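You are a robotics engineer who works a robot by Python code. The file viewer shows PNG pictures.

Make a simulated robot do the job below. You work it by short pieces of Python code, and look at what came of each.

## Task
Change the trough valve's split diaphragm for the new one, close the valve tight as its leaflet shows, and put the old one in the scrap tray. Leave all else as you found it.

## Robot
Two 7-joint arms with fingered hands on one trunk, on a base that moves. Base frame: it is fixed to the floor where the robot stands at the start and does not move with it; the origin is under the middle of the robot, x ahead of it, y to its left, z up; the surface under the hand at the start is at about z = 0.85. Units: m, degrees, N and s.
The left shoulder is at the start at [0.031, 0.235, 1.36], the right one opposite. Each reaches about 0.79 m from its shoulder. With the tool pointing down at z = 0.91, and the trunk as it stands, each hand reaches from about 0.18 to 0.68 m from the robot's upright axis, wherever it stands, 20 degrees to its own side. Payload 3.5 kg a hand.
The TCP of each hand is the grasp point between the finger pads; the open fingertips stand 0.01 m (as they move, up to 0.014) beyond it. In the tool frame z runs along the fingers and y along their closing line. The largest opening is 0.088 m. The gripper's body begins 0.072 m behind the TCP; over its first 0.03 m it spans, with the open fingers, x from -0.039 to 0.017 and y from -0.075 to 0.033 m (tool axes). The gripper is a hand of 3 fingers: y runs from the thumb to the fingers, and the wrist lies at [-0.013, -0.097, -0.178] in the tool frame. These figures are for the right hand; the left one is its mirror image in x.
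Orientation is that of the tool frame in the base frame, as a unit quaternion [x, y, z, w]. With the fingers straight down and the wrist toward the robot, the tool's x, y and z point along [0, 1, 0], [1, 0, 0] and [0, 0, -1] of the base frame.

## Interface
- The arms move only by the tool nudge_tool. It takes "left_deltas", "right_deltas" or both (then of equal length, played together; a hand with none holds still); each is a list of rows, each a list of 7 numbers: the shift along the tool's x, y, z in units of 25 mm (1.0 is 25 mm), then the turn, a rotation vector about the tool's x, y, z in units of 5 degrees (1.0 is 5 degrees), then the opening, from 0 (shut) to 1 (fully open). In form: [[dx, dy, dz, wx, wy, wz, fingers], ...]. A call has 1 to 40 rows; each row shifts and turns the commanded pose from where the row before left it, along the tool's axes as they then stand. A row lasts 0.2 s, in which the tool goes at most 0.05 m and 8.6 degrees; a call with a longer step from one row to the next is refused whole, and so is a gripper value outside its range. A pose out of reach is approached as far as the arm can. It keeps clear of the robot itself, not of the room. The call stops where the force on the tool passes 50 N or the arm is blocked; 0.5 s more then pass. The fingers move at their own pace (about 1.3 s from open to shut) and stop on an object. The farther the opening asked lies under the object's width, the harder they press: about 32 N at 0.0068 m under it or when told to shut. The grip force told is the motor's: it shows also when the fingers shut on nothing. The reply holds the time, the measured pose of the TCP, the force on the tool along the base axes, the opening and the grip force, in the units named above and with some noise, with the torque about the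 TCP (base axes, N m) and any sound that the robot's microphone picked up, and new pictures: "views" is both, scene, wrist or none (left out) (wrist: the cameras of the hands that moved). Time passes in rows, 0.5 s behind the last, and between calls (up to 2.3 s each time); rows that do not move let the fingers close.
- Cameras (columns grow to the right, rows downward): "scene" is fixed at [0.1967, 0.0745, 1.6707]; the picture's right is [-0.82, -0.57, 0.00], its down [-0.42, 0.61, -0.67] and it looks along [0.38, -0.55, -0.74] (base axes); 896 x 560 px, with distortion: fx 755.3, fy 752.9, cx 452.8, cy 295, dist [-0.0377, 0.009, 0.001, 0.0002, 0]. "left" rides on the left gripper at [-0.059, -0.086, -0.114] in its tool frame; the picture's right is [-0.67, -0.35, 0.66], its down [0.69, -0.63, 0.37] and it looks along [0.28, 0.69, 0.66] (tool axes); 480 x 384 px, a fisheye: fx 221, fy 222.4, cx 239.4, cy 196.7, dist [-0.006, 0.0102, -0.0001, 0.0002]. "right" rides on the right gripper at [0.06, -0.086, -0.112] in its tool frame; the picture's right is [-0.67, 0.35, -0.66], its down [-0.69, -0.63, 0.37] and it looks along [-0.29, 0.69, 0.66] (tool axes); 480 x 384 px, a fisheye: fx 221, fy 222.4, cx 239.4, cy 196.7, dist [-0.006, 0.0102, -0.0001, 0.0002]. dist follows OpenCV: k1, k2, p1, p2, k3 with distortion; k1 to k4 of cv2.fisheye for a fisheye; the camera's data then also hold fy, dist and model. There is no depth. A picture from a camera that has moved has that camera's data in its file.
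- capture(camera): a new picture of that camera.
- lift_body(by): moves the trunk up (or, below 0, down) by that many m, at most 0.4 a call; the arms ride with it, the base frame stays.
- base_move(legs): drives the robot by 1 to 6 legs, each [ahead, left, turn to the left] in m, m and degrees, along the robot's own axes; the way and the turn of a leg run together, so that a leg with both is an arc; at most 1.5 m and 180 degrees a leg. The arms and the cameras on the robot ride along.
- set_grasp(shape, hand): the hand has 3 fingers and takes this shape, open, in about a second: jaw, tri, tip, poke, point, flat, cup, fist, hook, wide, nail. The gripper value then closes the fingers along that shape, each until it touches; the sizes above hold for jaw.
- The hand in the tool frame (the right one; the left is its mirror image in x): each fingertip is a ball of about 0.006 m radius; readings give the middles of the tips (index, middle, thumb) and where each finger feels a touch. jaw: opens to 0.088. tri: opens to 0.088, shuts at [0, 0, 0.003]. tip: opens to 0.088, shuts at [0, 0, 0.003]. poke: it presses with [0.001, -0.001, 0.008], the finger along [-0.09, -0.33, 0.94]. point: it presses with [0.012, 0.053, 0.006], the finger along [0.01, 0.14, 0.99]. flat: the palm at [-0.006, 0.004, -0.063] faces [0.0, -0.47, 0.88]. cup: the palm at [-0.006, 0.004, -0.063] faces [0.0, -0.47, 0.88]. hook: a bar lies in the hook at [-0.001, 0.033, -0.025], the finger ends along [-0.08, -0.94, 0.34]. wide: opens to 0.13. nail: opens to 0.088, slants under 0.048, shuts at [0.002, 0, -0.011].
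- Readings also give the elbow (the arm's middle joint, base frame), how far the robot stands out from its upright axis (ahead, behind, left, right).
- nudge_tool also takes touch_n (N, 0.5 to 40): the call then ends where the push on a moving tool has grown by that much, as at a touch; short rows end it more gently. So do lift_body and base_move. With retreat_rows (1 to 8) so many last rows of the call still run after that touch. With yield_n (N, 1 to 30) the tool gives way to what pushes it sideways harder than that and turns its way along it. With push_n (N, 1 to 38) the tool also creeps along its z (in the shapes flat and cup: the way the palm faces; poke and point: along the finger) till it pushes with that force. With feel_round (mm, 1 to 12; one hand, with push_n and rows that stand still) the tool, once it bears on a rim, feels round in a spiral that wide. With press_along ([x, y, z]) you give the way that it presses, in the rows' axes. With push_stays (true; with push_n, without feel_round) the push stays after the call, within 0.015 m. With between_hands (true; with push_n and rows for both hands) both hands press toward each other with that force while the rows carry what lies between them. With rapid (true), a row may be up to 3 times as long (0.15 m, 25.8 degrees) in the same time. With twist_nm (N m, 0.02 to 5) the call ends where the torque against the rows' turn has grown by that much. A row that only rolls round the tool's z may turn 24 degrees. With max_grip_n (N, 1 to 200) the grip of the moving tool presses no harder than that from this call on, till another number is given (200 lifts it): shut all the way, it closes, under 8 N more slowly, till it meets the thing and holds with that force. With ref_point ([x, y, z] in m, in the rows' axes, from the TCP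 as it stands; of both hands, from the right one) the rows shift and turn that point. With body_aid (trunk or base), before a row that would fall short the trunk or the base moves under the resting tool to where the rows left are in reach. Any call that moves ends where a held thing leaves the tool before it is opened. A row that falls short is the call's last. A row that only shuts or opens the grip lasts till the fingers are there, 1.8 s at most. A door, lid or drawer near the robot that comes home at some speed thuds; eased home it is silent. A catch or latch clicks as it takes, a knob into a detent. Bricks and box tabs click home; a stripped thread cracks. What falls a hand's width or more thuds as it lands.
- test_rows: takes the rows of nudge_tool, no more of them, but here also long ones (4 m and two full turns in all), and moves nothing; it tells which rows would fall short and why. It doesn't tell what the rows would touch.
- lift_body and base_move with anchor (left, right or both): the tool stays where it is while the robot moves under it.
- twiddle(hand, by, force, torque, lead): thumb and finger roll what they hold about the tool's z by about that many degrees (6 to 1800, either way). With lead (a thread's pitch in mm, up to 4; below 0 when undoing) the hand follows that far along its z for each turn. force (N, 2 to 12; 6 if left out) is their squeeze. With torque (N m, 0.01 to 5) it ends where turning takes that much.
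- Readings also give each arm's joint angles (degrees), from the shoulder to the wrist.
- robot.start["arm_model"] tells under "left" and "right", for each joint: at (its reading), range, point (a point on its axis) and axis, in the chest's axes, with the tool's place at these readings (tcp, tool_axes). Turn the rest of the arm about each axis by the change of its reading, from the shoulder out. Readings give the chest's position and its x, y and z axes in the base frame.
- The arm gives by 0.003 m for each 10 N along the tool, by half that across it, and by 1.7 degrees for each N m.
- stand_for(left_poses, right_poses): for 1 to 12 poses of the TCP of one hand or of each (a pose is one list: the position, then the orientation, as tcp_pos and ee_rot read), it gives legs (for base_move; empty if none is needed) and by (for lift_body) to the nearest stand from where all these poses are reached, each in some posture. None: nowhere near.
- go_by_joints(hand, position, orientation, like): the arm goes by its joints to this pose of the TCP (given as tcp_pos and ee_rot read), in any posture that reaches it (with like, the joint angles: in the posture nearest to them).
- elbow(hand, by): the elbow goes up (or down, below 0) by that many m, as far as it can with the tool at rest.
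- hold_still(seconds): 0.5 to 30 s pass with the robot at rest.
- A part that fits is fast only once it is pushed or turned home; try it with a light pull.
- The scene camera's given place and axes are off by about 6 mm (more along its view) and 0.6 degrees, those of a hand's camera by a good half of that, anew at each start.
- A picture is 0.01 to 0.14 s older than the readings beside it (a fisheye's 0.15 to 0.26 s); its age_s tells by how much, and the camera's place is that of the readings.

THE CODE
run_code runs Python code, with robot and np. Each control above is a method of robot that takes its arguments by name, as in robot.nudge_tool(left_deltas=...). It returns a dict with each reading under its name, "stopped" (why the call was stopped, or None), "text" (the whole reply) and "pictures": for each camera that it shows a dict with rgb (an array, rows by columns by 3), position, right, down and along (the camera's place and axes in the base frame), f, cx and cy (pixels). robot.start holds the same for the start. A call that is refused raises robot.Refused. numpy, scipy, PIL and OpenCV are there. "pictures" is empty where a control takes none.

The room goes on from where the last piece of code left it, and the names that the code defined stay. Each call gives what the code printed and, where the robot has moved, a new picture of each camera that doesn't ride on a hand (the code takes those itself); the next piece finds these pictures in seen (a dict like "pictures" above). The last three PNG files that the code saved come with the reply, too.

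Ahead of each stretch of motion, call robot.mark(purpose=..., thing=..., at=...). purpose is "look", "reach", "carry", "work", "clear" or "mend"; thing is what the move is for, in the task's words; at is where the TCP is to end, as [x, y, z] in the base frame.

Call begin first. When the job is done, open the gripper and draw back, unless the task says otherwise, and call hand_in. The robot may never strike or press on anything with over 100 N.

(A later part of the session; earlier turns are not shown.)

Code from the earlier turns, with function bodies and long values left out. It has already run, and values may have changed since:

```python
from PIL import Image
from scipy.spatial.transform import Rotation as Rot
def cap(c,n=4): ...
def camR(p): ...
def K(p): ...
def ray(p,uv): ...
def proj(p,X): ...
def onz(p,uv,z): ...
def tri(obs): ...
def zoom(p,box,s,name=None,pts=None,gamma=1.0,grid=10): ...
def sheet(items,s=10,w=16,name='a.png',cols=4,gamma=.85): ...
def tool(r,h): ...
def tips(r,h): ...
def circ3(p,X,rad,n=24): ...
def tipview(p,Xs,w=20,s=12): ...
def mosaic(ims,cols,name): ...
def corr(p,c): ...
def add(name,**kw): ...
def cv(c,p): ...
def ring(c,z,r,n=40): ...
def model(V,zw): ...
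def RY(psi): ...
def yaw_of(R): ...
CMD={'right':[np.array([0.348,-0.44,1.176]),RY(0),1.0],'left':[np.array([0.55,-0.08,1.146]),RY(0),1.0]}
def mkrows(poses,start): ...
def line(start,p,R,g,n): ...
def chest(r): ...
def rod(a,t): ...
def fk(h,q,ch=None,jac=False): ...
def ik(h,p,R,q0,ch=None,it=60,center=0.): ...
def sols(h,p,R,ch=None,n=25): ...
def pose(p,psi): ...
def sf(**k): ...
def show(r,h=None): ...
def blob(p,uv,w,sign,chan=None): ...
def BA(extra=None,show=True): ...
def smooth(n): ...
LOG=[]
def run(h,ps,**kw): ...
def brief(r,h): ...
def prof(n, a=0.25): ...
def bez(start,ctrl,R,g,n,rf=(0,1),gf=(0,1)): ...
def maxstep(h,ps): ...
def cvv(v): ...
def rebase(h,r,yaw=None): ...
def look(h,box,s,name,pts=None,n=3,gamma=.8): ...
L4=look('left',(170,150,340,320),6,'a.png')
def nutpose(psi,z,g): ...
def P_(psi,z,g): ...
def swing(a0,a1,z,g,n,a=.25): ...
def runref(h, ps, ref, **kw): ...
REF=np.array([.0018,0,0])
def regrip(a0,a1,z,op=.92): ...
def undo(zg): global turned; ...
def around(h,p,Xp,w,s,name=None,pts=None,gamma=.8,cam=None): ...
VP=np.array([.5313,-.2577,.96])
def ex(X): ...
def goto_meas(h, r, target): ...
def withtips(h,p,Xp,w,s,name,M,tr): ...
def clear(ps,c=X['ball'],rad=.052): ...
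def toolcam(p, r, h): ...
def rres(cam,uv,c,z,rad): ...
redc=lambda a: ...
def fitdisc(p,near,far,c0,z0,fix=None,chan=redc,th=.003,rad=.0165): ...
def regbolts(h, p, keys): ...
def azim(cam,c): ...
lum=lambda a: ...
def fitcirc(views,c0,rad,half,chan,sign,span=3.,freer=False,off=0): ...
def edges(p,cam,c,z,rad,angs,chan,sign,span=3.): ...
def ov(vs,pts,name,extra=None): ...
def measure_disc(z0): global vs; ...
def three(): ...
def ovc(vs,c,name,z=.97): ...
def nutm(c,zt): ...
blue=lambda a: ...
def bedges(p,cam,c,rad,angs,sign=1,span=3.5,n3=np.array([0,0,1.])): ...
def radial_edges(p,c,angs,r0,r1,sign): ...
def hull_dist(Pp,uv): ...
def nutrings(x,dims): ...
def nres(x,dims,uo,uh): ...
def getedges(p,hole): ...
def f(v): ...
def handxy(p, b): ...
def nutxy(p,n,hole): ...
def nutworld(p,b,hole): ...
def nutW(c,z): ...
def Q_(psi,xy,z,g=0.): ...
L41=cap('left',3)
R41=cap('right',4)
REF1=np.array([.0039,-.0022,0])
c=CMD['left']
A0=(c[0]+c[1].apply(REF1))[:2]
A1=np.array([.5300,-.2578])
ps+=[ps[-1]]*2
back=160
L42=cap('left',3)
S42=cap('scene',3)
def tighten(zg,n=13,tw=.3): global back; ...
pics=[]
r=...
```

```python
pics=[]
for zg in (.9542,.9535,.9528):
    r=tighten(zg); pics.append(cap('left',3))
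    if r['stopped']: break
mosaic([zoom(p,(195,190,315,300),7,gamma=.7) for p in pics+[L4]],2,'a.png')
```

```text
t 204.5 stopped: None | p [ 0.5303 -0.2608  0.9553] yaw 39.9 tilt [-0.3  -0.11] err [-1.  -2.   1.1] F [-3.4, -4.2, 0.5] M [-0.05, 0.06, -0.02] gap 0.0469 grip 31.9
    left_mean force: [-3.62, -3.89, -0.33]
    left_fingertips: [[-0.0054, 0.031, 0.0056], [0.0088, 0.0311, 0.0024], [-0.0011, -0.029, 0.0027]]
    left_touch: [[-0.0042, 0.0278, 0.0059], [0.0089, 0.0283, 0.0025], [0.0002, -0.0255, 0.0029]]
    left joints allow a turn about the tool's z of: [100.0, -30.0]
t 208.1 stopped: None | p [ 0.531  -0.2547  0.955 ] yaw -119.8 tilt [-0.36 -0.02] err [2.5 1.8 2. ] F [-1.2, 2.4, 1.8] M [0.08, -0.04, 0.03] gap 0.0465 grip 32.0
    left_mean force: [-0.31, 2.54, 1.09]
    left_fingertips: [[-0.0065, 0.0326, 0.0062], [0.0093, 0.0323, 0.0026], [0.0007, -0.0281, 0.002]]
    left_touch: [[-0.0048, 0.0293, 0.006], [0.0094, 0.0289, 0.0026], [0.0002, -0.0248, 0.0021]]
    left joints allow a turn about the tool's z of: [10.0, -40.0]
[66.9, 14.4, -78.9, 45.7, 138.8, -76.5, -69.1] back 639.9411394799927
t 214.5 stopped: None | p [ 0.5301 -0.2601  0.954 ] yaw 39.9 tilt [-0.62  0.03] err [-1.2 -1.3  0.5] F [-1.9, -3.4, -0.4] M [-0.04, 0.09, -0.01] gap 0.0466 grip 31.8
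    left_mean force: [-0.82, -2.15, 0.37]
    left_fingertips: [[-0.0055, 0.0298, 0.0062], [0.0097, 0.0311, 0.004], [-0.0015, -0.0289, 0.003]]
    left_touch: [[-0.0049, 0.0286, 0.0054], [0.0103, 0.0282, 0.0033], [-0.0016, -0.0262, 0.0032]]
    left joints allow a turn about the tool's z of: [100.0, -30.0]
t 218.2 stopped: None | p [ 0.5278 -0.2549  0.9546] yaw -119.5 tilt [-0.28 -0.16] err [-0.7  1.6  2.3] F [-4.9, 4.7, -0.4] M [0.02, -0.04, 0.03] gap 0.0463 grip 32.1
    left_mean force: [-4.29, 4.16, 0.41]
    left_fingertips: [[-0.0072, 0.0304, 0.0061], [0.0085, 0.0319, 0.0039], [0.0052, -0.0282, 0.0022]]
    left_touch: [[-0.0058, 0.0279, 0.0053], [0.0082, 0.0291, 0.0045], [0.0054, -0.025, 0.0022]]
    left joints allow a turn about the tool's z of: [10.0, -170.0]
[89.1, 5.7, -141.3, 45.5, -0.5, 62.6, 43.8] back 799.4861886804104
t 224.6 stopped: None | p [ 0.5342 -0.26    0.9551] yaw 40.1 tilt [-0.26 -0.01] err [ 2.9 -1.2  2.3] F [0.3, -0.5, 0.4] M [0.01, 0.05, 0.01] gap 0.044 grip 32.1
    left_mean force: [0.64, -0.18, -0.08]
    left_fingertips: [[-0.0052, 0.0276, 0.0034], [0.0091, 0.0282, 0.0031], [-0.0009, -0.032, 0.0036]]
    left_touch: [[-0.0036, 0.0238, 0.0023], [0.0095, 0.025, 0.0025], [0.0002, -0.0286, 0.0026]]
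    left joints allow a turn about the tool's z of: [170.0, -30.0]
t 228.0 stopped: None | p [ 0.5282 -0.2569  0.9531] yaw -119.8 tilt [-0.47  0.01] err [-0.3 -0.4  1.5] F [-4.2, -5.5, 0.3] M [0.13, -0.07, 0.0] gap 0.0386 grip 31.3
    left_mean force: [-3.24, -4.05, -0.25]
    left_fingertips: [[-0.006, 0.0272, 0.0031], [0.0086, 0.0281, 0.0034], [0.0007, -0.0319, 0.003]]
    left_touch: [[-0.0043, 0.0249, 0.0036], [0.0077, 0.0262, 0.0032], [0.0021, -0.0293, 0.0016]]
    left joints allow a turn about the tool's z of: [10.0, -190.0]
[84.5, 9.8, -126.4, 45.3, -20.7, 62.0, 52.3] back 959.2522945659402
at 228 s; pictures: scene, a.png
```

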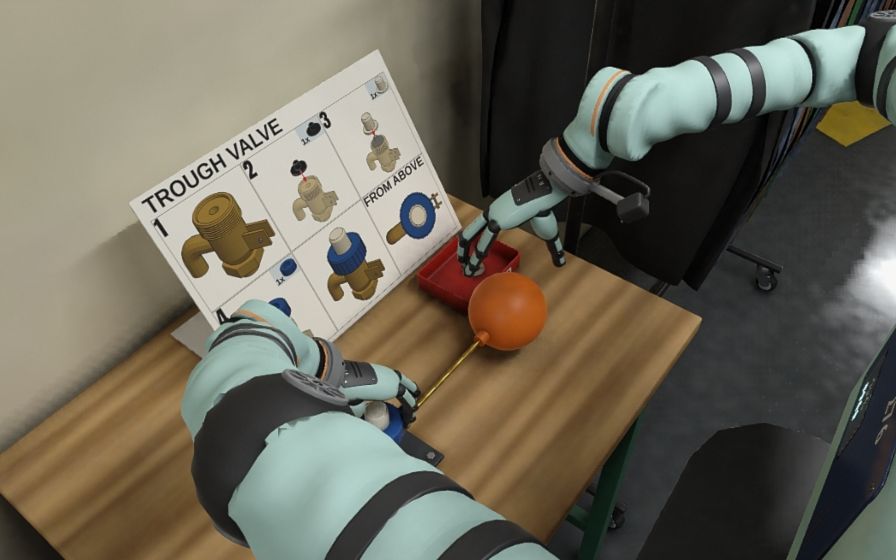

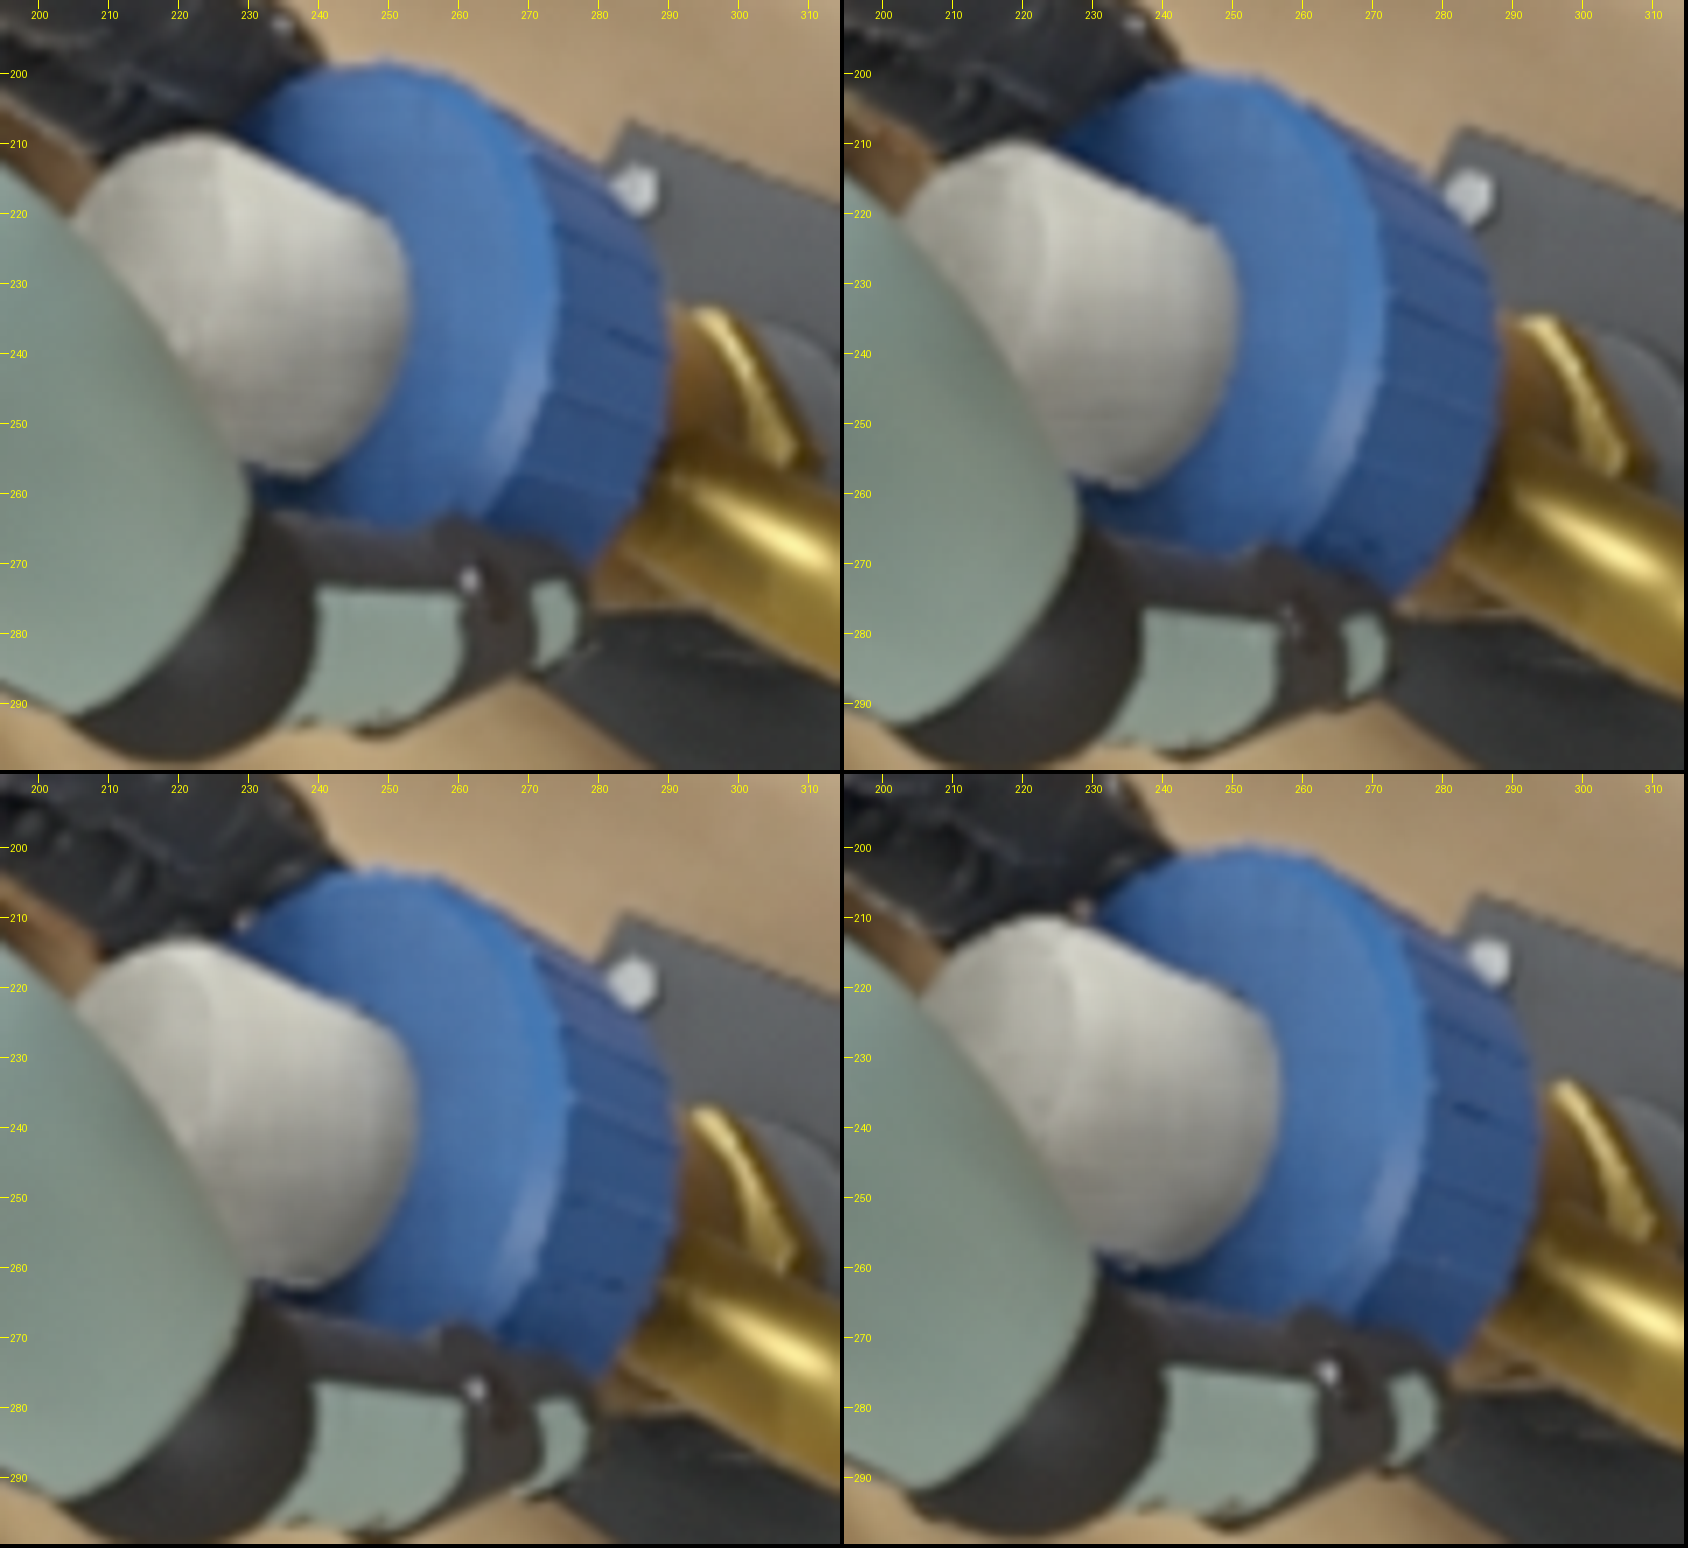

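```python
zg=.9522; AXY=np.array([.5298,-.2575])
r=runref('left',regrip(-120,40,zg),REF); brief(r,'left'); print(r['left_joint angles'])
if not r['stopped']:
    r=runref('left',[P_(a,zg-.0008,0) for a in np.arange(35,-120.1,-5)],REF,twist_nm=.25); brief(r,'left')
    print(r['left_joint angles'],'back',back+40-yaw_of(tool(r,'left')[1]))
L43=look('left',(190,180,340,310),7,'a.png')
```

```text
t 234.6 stopped: None | p [ 0.5324 -0.2599  0.9539] yaw 40.3 tilt [-0.26 -0.01] err [ 1.4 -1.   1.7] F [0.9, -1.8, -0.5] M [0.02, 0.01, -0.03] gap 0.0452 grip 32.2
    left_mean force: [0.2, 0.0, -0.23]
    left_fingertips: [[-0.0054, 0.0283, 0.0023], [0.0095, 0.0304, 0.003], [-0.0001, -0.0305, 0.0027]]
    left_touch: [[-0.0037, 0.0269, 0.0025], [0.0087, 0.0254, 0.0029], [0.0003, -0.0274, 0.0031]]
    left joints allow a turn about the tool's z of: [170.0, -30.0]
[83.5, 3.4, -108.9, 68.1, 89.9, -93.5, 163.2]
t 241.4 stopped: None | p [ 0.5288 -0.2567  0.953 ] yaw -119.8 tilt [-0.36 -0.02] err [ 0.6 -0.1  1.6] F [-0.6, -3.6, 0.3] M [0.04, -0.03, 0.02] gap 0.0384 grip 32.3
    left_fingertips: [[-0.0057, 0.0296, 0.004], [0.0096, 0.0301, 0.0043], [-0.0016, -0.0299, 0.0027]]
    left_touch: [[-0.0042, 0.0268, 0.0027], [0.008, 0.0265, 0.004], [-0.0009, -0.0258, 0.0032]]
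    left joints allow a turn about the tool's z of: [10.0, -190.0]
[83.6, 9.7, -125.4, 44.3, -22.4, 62.6, 52.5] back 1119.0481425605738
at 241 s; pictures: scene, a.png
```

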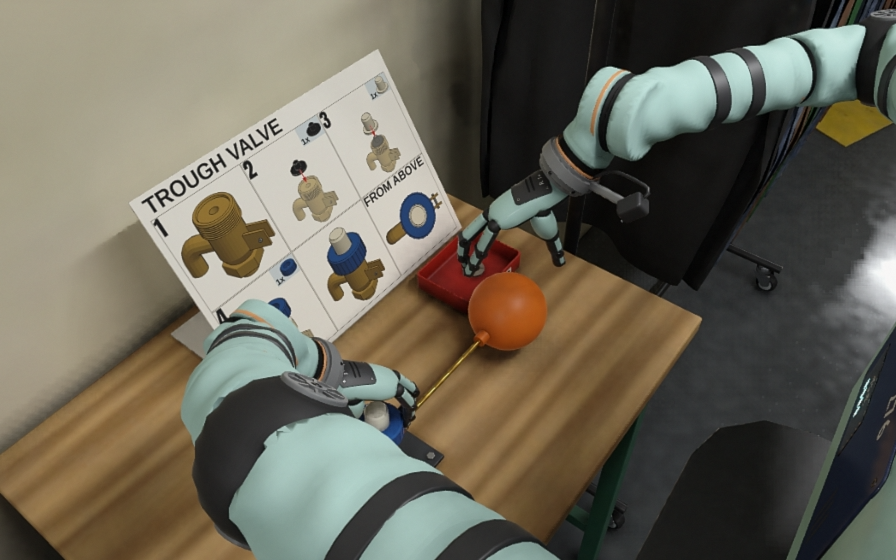

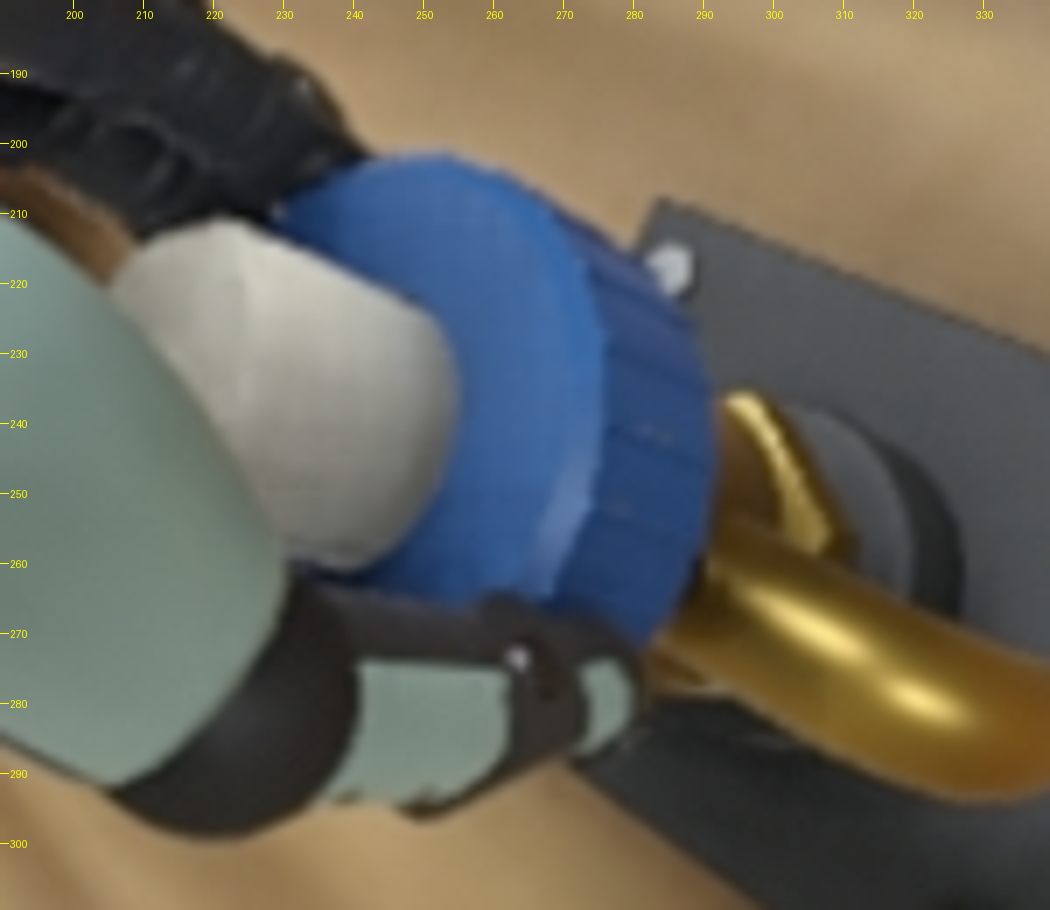

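```python
back=1119; zg=.9515
c=CMD['left']
ps=[(c[0]+c[1].apply(REF),c[1],.92),P_(-113,zg,.92)]+swing(-113,-10,zg,.92,7)+[P_(-10,zg,0.)]*2
r=runref('left',ps,REF); brief(r,'left'); print(r['left_joint angles'])
L44=cap('left',3)
if not r['stopped']:
    r=runref('left',[P_(a,zg-.0004,0) for a in np.arange(-13,-120.1,-3)],REF,twist_nm=.25); brief(r,'left')
    print(r['left_joint angles'],'back',back-10-yaw_of(tool(r,'left')[1]))
L45=cap('left',3)
mosaic([zoom(p,(195,190,315,300),8,gamma=.7) for p in (L44,L45)],2,'a.png')
```

```text
t 246.9 stopped: None | p [ 0.5296 -0.2582  0.9537] yaw -10.1 tilt [-0.65  0.06] err [0.1 1.1 2.2] F [-4.3, 2.4, 0.4] M [0.03, 0.1, -0.02] gap 0.0466 grip 32.5
    left_mean force: [-4.01, 2.2, 0.5]
    left_fingertips: [[-0.0057, 0.0321, 0.0061], [0.0103, 0.0299, 0.0024], [-0.0003, -0.0289, 0.0029]]
    left_touch: [[-0.0048, 0.0287, 0.0059], [0.0085, 0.0273, 0.0034], [-0.001, -0.0267, 0.0022]]
    left joints allow a turn about the tool's z of: [120.0, -80.0]
[93.0, 13.2, -123.8, 87.5, 55.1, -53.4, 134.9]
t 251.9 stopped: stopped in row 17 (left hand): the torque grew by the amount asked; the commanded pose is now the measured one | p [ 0.5314 -0.2563  0.9541] yaw -56.9 tilt [-0.29  0.15] err [3.2 0.4 3. ] F [-0.8, 1.7, 0.5] M [0.02, -0.01, 0.24] gap 0.0462 grip 31.7
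    left_fingertips: [[-0.0057, 0.0321, 0.0061], [0.0103, 0.0299, 0.0024], [-0.0006, -0.0292, 0.0023]]
    left_touch: [[-0.0036, 0.0292, 0.0057], [0.0095, 0.0268, 0.0028], [-0.0019, -0.025, 0.0017]]
    left joints allow a turn about the tool's z of: [70.0, -130.0]
    stopped in row 17 (left hand): the torque grew by the amount asked; the commanded pose is now the measured one
[91.9, 20.0, -127.6, 83.0, 20.3, -10.9, 101.8] back 1165.8654503817372
at 252 s; pictures: scene, a.png
```

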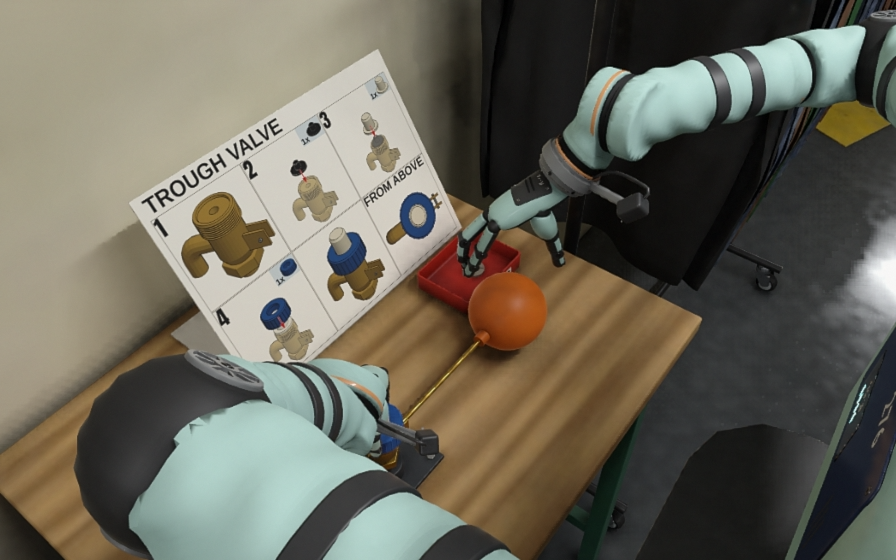

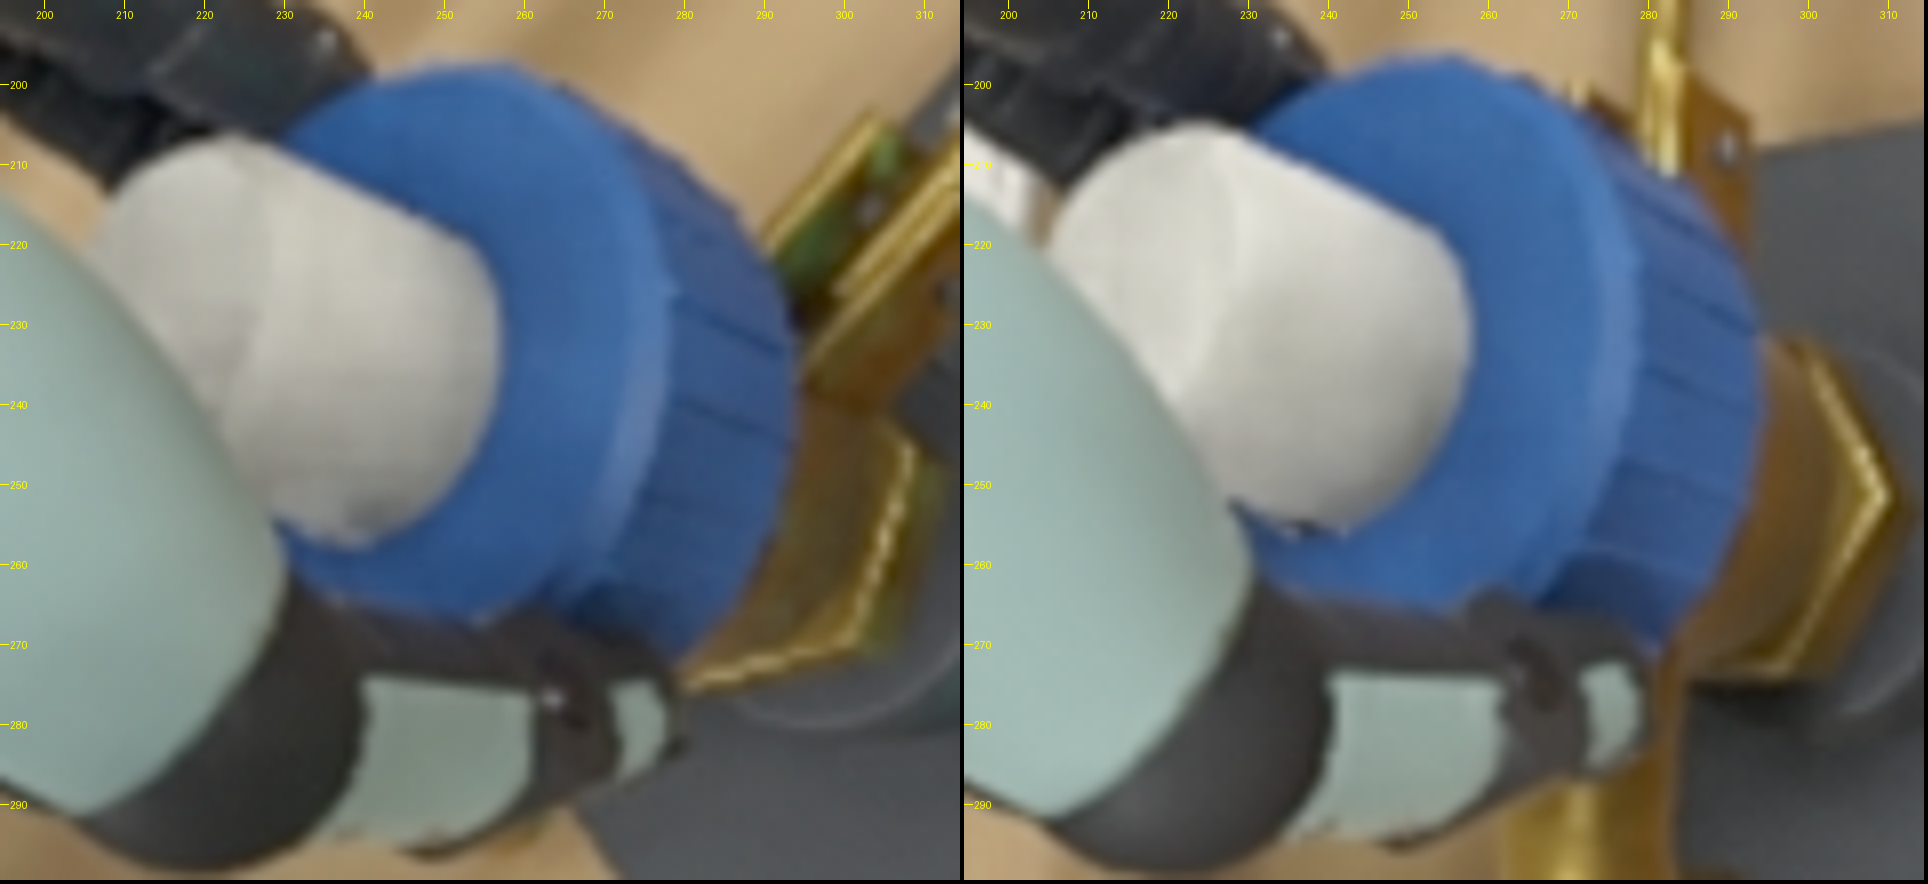

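```python
rebase('left',r); REF2=[.002,.001,0]
pics=[]
def roll(deg,tw):
    c=CMD['left']; pt=c[0]+c[1].apply(REF2); R=c[1]*Rot.from_euler('z',deg,degrees=True)
    return runref('left',[(pt,R,0.)],REF2,twist_nm=tw)
for k in range(6):
    r=roll(4,.5); brief(r,'left'); pics.append(cap('left',2))
    if r['stopped']: rebase('left',r); break
    if r['left_moment'][2]>.6: break
mosaic([zoom(p,(250,200,320,290),7,gamma=.6) for p in [L45]+pics],4,'a.png')
```

```text
t 252.6 stopped: None | p [ 0.5317 -0.256   0.9541] yaw -60.5 tilt [-0.53  0.22] err [ 0.3  0.1 -0. ] F [-1.9, -0.5, -0.3] M [0.0, -0.03, 0.34] gap 0.0459 grip 32.0
    left_fingertips: [[-0.0057, 0.0321, 0.0061], [0.01, 0.0295, 0.0046], [-0.0009, -0.0283, 0.0015]]
    left_touch: [[-0.0042, 0.028, 0.0049], [0.0093, 0.0267, 0.0035], [-0.0016, -0.0256, 0.0019]]
    left joints allow a turn about the tool's z of: [70.0, -130.0]
t 253.2 stopped: None | p [ 0.5319 -0.2558  0.9539] yaw -64.0 tilt [-0.39  0.15] err [ 0.5  0.2 -0.2] F [-1.4, 2.6, 1.4] M [0.03, -0.02, 0.36] gap 0.0459 grip 32.1
    left_fingertips: [[-0.0057, 0.0321, 0.0061], [0.01, 0.0295, 0.0046], [-0.0009, -0.0283, 0.0015]]
    left_touch: [[-0.0041, 0.029, 0.005], [0.0088, 0.0273, 0.0039], [-0.0017, -0.025, 0.0023]]
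    left joints allow a turn about the tool's z of: [70.0, -140.0]
t 253.8 stopped: None | p [ 0.5318 -0.2558  0.954 ] yaw -68.1 tilt [0. 0.] err [ 0.4  0.  -0.1] F [-0.1, 1.1, 0.2] M [0.09, -0.02, 0.45] gap 0.0459 grip 32.0
    left_fingertips: [[-0.0045, 0.0326, 0.0048], [0.01, 0.0295, 0.0046], [-0.0009, -0.0283, 0.0015]]
    left_touch: [[-0.0043, 0.0284, 0.005], [0.0088, 0.0277, 0.0042], [-0.0028, -0.0243, 0.0021]]
    left joints allow a turn about the tool's z of: [60.0, -140.0]
t 254.4 stopped: None | p [ 0.5315 -0.2554  0.9531] yaw -71.9 tilt [-0.34 -0.05] err [ 0.1  0.3 -1. ] F [2.2, 1.3, -0.5] M [0.03, -0.06, 0.57] gap 0.0458 grip 32.0
    left_fingertips: [[-0.0036, 0.0328, 0.0054], [0.0109, 0.0298, 0.0045], [-0.0009, -0.0283, 0.0015]]
    left_touch: [[-0.004, 0.0296, 0.005], [0.0085, 0.0282, 0.0038], [-0.0022, -0.0249, 0.0021]]
    left joints allow a turn about the tool's z of: [60.0, -140.0]
t 254.9 stopped: None | p [ 0.5319 -0.2553  0.953 ] yaw -76.0 tilt [-0.47  0.06] err [ 0.5  0.2 -1.1] F [1.8, -0.9, -0.6] M [-0.04, -0.03, 0.67] gap 0.0458 grip 32.5
    left_fingertips: [[-0.0036, 0.0328, 0.0054], [0.0106, 0.0303, 0.0042], [-0.002, -0.0277, 0.0015]]
    left_touch: [[-0.0047, 0.0299, 0.0053], [0.0096, 0.0276, 0.0043], [-0.0027, -0.0248, 0.0018]]
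    left joints allow a turn about the tool's z of: [60.0, -150.0]
at 255 s; pictures: scene, a.png
```

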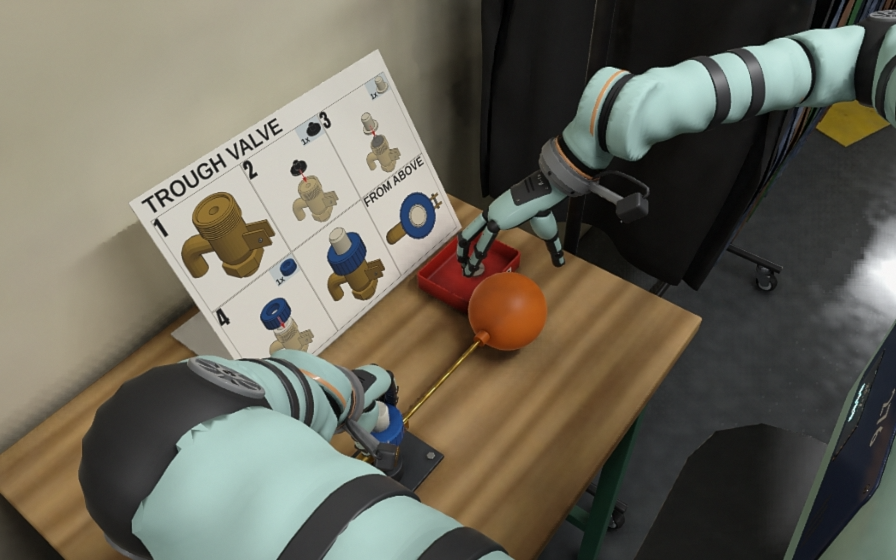

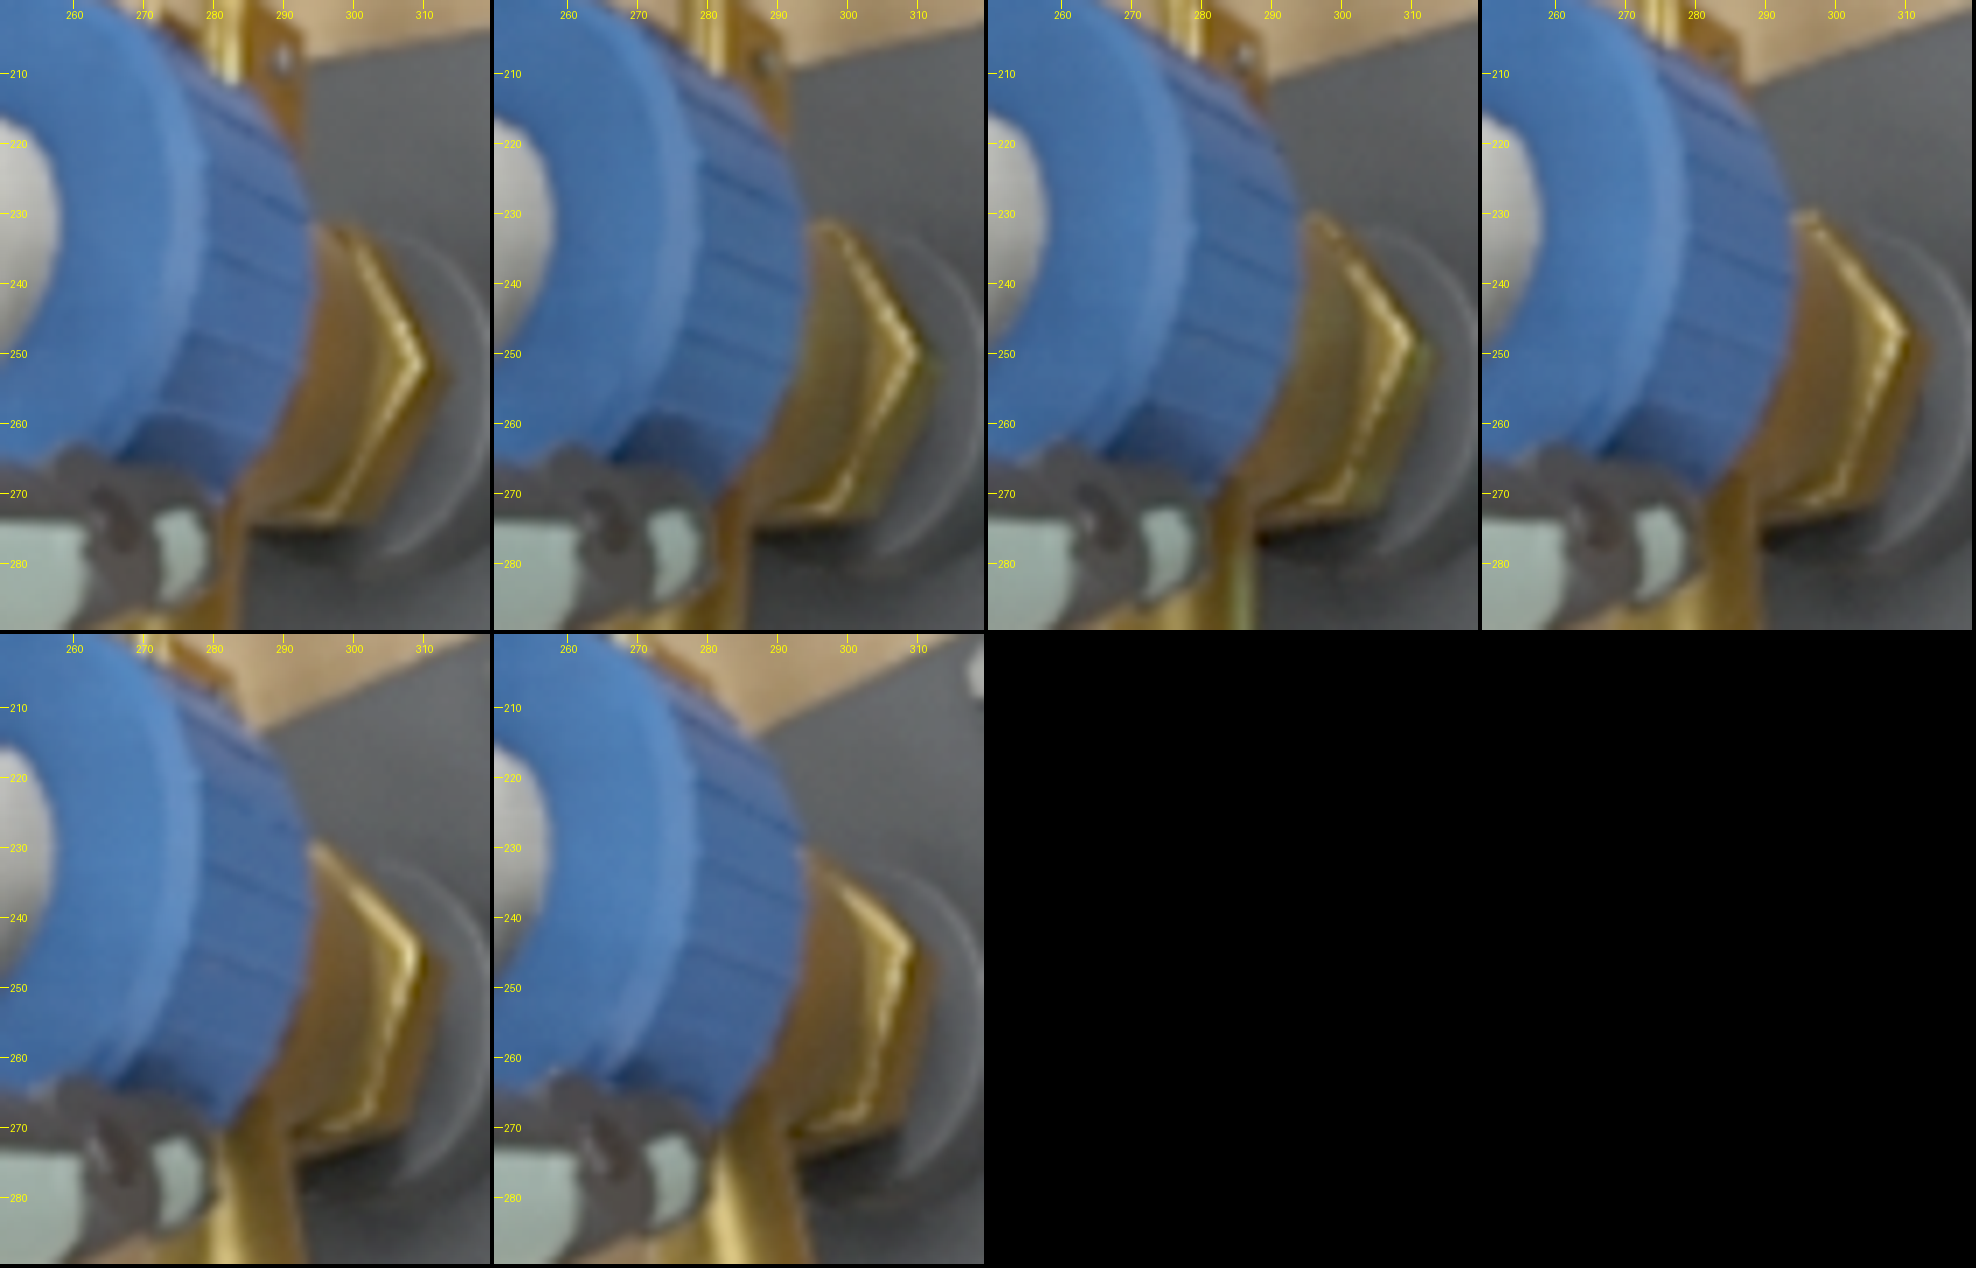

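```python
r=roll(3,.4); brief(r,'left')
if r['stopped']: rebase('left',r)
L46=cap('left',3)
mosaic([zoom(p,(230,190,320,290),8,gamma=.6) for p in [pics[-1],L46]],2,'a.png')
print(r['text'])
```

```text
t 255.4 stopped: None | p [ 0.5324 -0.2556  0.9529] yaw -78.9 tilt [0. 0.] err [ 0.9 -0.2 -1.2] F [3.7, 1.9, -0.2] M [0.03, -0.08, 0.78] gap 0.0458 grip 32.3
    left_fingertips: [[-0.0036, 0.0328, 0.0054], [0.0106, 0.0303, 0.0042], [-0.002, -0.0277, 0.0015]]
    left_touch: [[-0.0037, 0.0293, 0.005], [0.0088, 0.0278, 0.0043], [-0.0018, -0.0239, 0.0019]]
    left joints allow a turn about the tool's z of: [50.0, -150.0]
time_s: 255.4
left_tcp_pos: [0.5324, -0.2556, 0.9529]
left_ee_rot: [0.995, 0.097, 0.0, 0.0]
left_contact_force: [3.7, 1.9, -0.2]
left_moment: [0.03, -0.08, 0.78]
left_finger_gap: 0.0458
left_gripper_force: 32.3
left_shape: jaw
left_fingertips: [[-0.0036, 0.0328, 0.0054], [0.0106, 0.0303, 0.0042], [-0.002, -0.0277, 0.0015]]
left_touch: [[-0.0037, 0.0293, 0.005], [0.0088, 0.0278, 0.0043], [-0.0018, -0.0239, 0.0019]]
left_joint angles: [90.5, 19.4, -128.1, 74.0, 6.0, 12.9, 85.9]
left_elbow: [0.4075, -0.0077, 1.3491]
right_tcp_pos: [0.4799, -0.4475, 1.0762]
right_ee_rot: [0.426, 0.905, -0.001, -0.003]
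right_contact_force: [0.1, 0.5, 0.3]
right_moment: [0.01, 0.03, -0.04]
right_finger_gap: 0.083
right_gripper_force: 0.0
right_shape: jaw
right_fingertips: [[0.0043, 0.0487, 0.0018], [-0.0083, 0.0492, 0.0031], [0.0001, -0.05, 0.0016]]
right_joint angles: [33.5, 69.0, -44.0, 122.8, 77.1, -63.1, 36.1]
right_elbow: [0.2236, -0.7374, 1.2718]
left joints allow a turn about the tool's z of: [50.0, -150.0]
trunk travel left (down, up): [-0.423, 0.031]
robot x, y, heading: [0.0722, -0.2367, -0.4]
stands out: [0.497, 0.254, 0.304, 0.572]
chest position: [0.0496, -0.2372, 1.3496]
chest axes: [[1.0, -0.0027, -0.0065], [0.0027, 1.0, 0.001], [0.0065, -0.001, 1.0]]
at 255 s; pictures: scene, a.png
```

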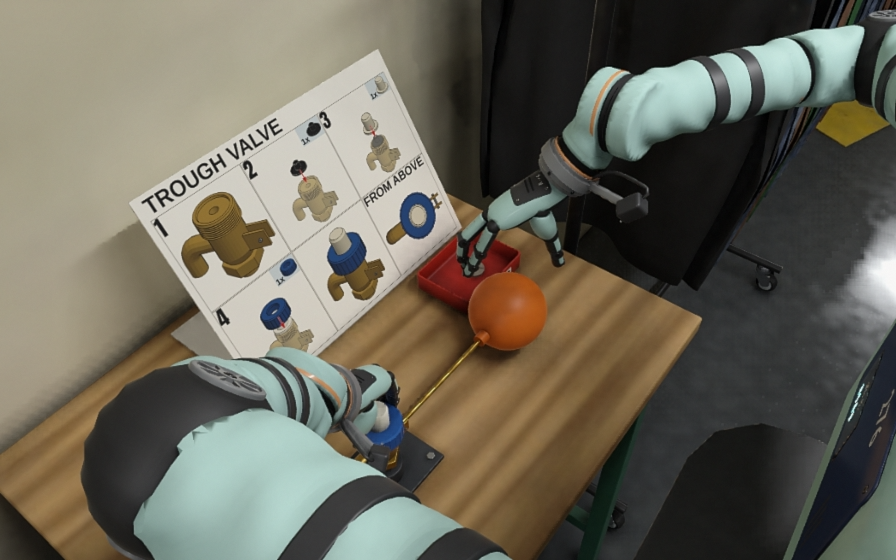

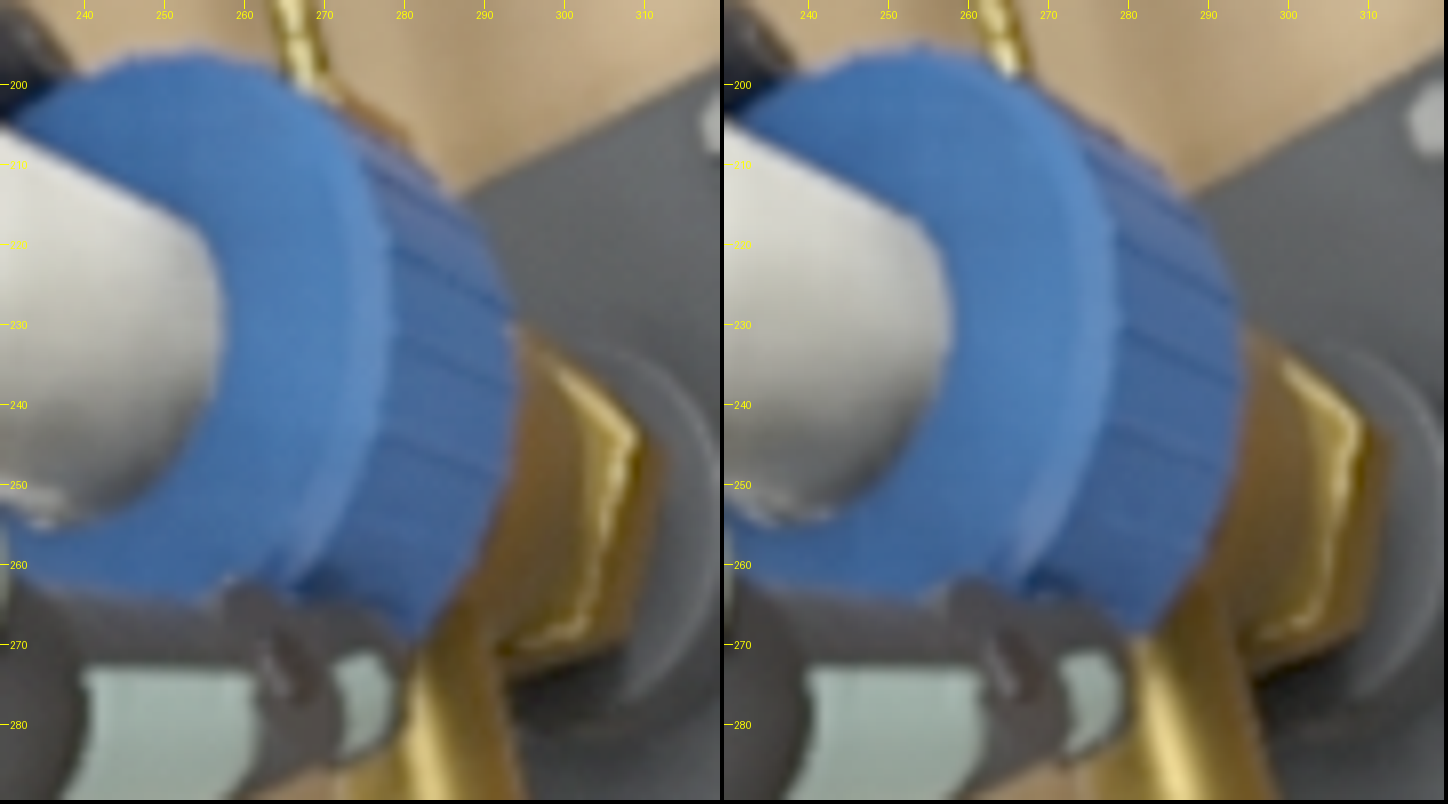

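```python
print(CMD['left'][0], CMD['left'][1].as_matrix(), CMD['left'][2])
print(CMD['right'][0], CMD['right'][2])
```

```text
[ 0.5315 -0.2554  0.9541] [[ 0.9844  0.176  -0.005 ]
 [ 0.176  -0.9844  0.0027]
 [-0.0044 -0.0035 -1.    ]] 0.0
[ 0.478 -0.445  1.075] 1.0
at 255 s; pictures: none, as the robot has not moved
```

```python
ps_=cap('scene',3); pr_=cap('right',3)
Image.fromarray(ps_['rgb']).save('sc.png')
Image.fromarray(pr_['rgb']).resize((960,768),Image.LANCZOS).save('rr.png')
p0,Rl,g0=CMD['left']
print(yaw_of(Rl))
st=[p0,Rl,0.95]
path=bez(st,[p0+[0,0,0.10],p0+[0,0,0.13],[0.53,-0.09,1.11]],RY(-60),1.0,12,rf=(0.35,1))
for q in path: print(q[0].round(4), round(yaw_of(q[1]),1), round(q[2],2))
rows=mkrows([(p0,Rl,0.95)]+path,CMD['left'])
print(maxstep('left',path))
t=robot.test_rows(left_deltas=rows); print(t['text'])
print(LOG[-1]['text'])
```

```text
-79.86551347369064
[ 0.5315 -0.2554  0.9619] -79.9 0.95
[ 0.5315 -0.2553  0.9789] -79.9 0.95
[ 0.5315 -0.2542  1.005 ] -79.9 0.96
[ 0.5314 -0.2497  1.0319] -79.9 0.96
[ 0.5313 -0.2377  1.0563] -78.4 0.97
[ 0.5311 -0.2173  1.0743] -75.3 0.98
[ 0.5309 -0.1927  1.0862] -72.1 0.98
[ 0.5307 -0.1667  1.0946] -69.0 0.99
[ 0.5304 -0.1401  1.1009] -65.8 0.99
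[ 0.5302 -0.1145  1.1059] -62.9 1.0
[ 0.5301 -0.0977  1.1088] -60.9 1.0
[ 0.53 -0.09  1.11] -60.0 1.0
(np.float64(27.352925809110502), np.float64(3.1446163609512388))
every row is in reach
left fingertips at the last pose, as now bent (base frame): [[0.543, -0.12, 1.103], [0.553, -0.111, 1.104], [0.514, -0.066, 1.106]]
time_s: 255.4
left_tcp_pos: [0.5324, -0.2556, 0.9529]
left_ee_rot: [0.995, 0.097, 0.0, 0.0]
left_contact_force: [3.7, 1.9, -0.2]
left_moment: [0.03, -0.08, 0.78]
left_finger_gap: 0.0458
left_gripper_force: 32.3
left_shape: jaw
left_fingertips: [[-0.0036, 0.0328, 0.0054], [0.0106, 0.0303, 0.0042], [-0.002, -0.0277, 0.0015]]
left_touch: [[-0.0037, 0.0293, 0.005], [0.0088, 0.0278, 0.0043], [-0.0018, -0.0239, 0.0019]]
left_joint angles: [90.5, 19.4, -128.1, 74.0, 6.0, 12.9, 85.9]
left_elbow: [0.4075, -0.0077, 1.3491]
right_tcp_pos: [0.4799, -0.4475, 1.0762]
right_ee_rot: [0.426, 0.905, -0.001, -0.003]
right_contact_force: [0.1, 0.5, 0.3]
right_moment: [0.01, 0.03, -0.04]
right_finger_gap: 0.083
right_gripper_force: 0.0
right_shape: jaw
right_fingertips: [[0.0043, 0.0487, 0.0018], [-0.0083, 0.0492, 0.0031], [0.0001, -0.05, 0.0016]]
right_joint angles: [33.5, 69.0, -44.0, 122.8, 77.1, -63.1, 36.1]
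right_elbow: [0.2236, -0.7374, 1.2718]
left joints allow a turn about the tool's z of: [50.0, -150.0]
trunk travel left (down, up): [-0.423, 0.031]
robot x, y, heading: [0.0722, -0.2367, -0.4]
stands out: [0.497, 0.254, 0.304, 0.572]
chest position: [0.0496, -0.2372, 1.3496]
chest axes: [[1.0, -0.0027, -0.0065], [0.0027, 1.0, 0.001], [0.0065, -0.001, 1.0]]
at 255 s; pictures: scene, sc.png, rr.png
```

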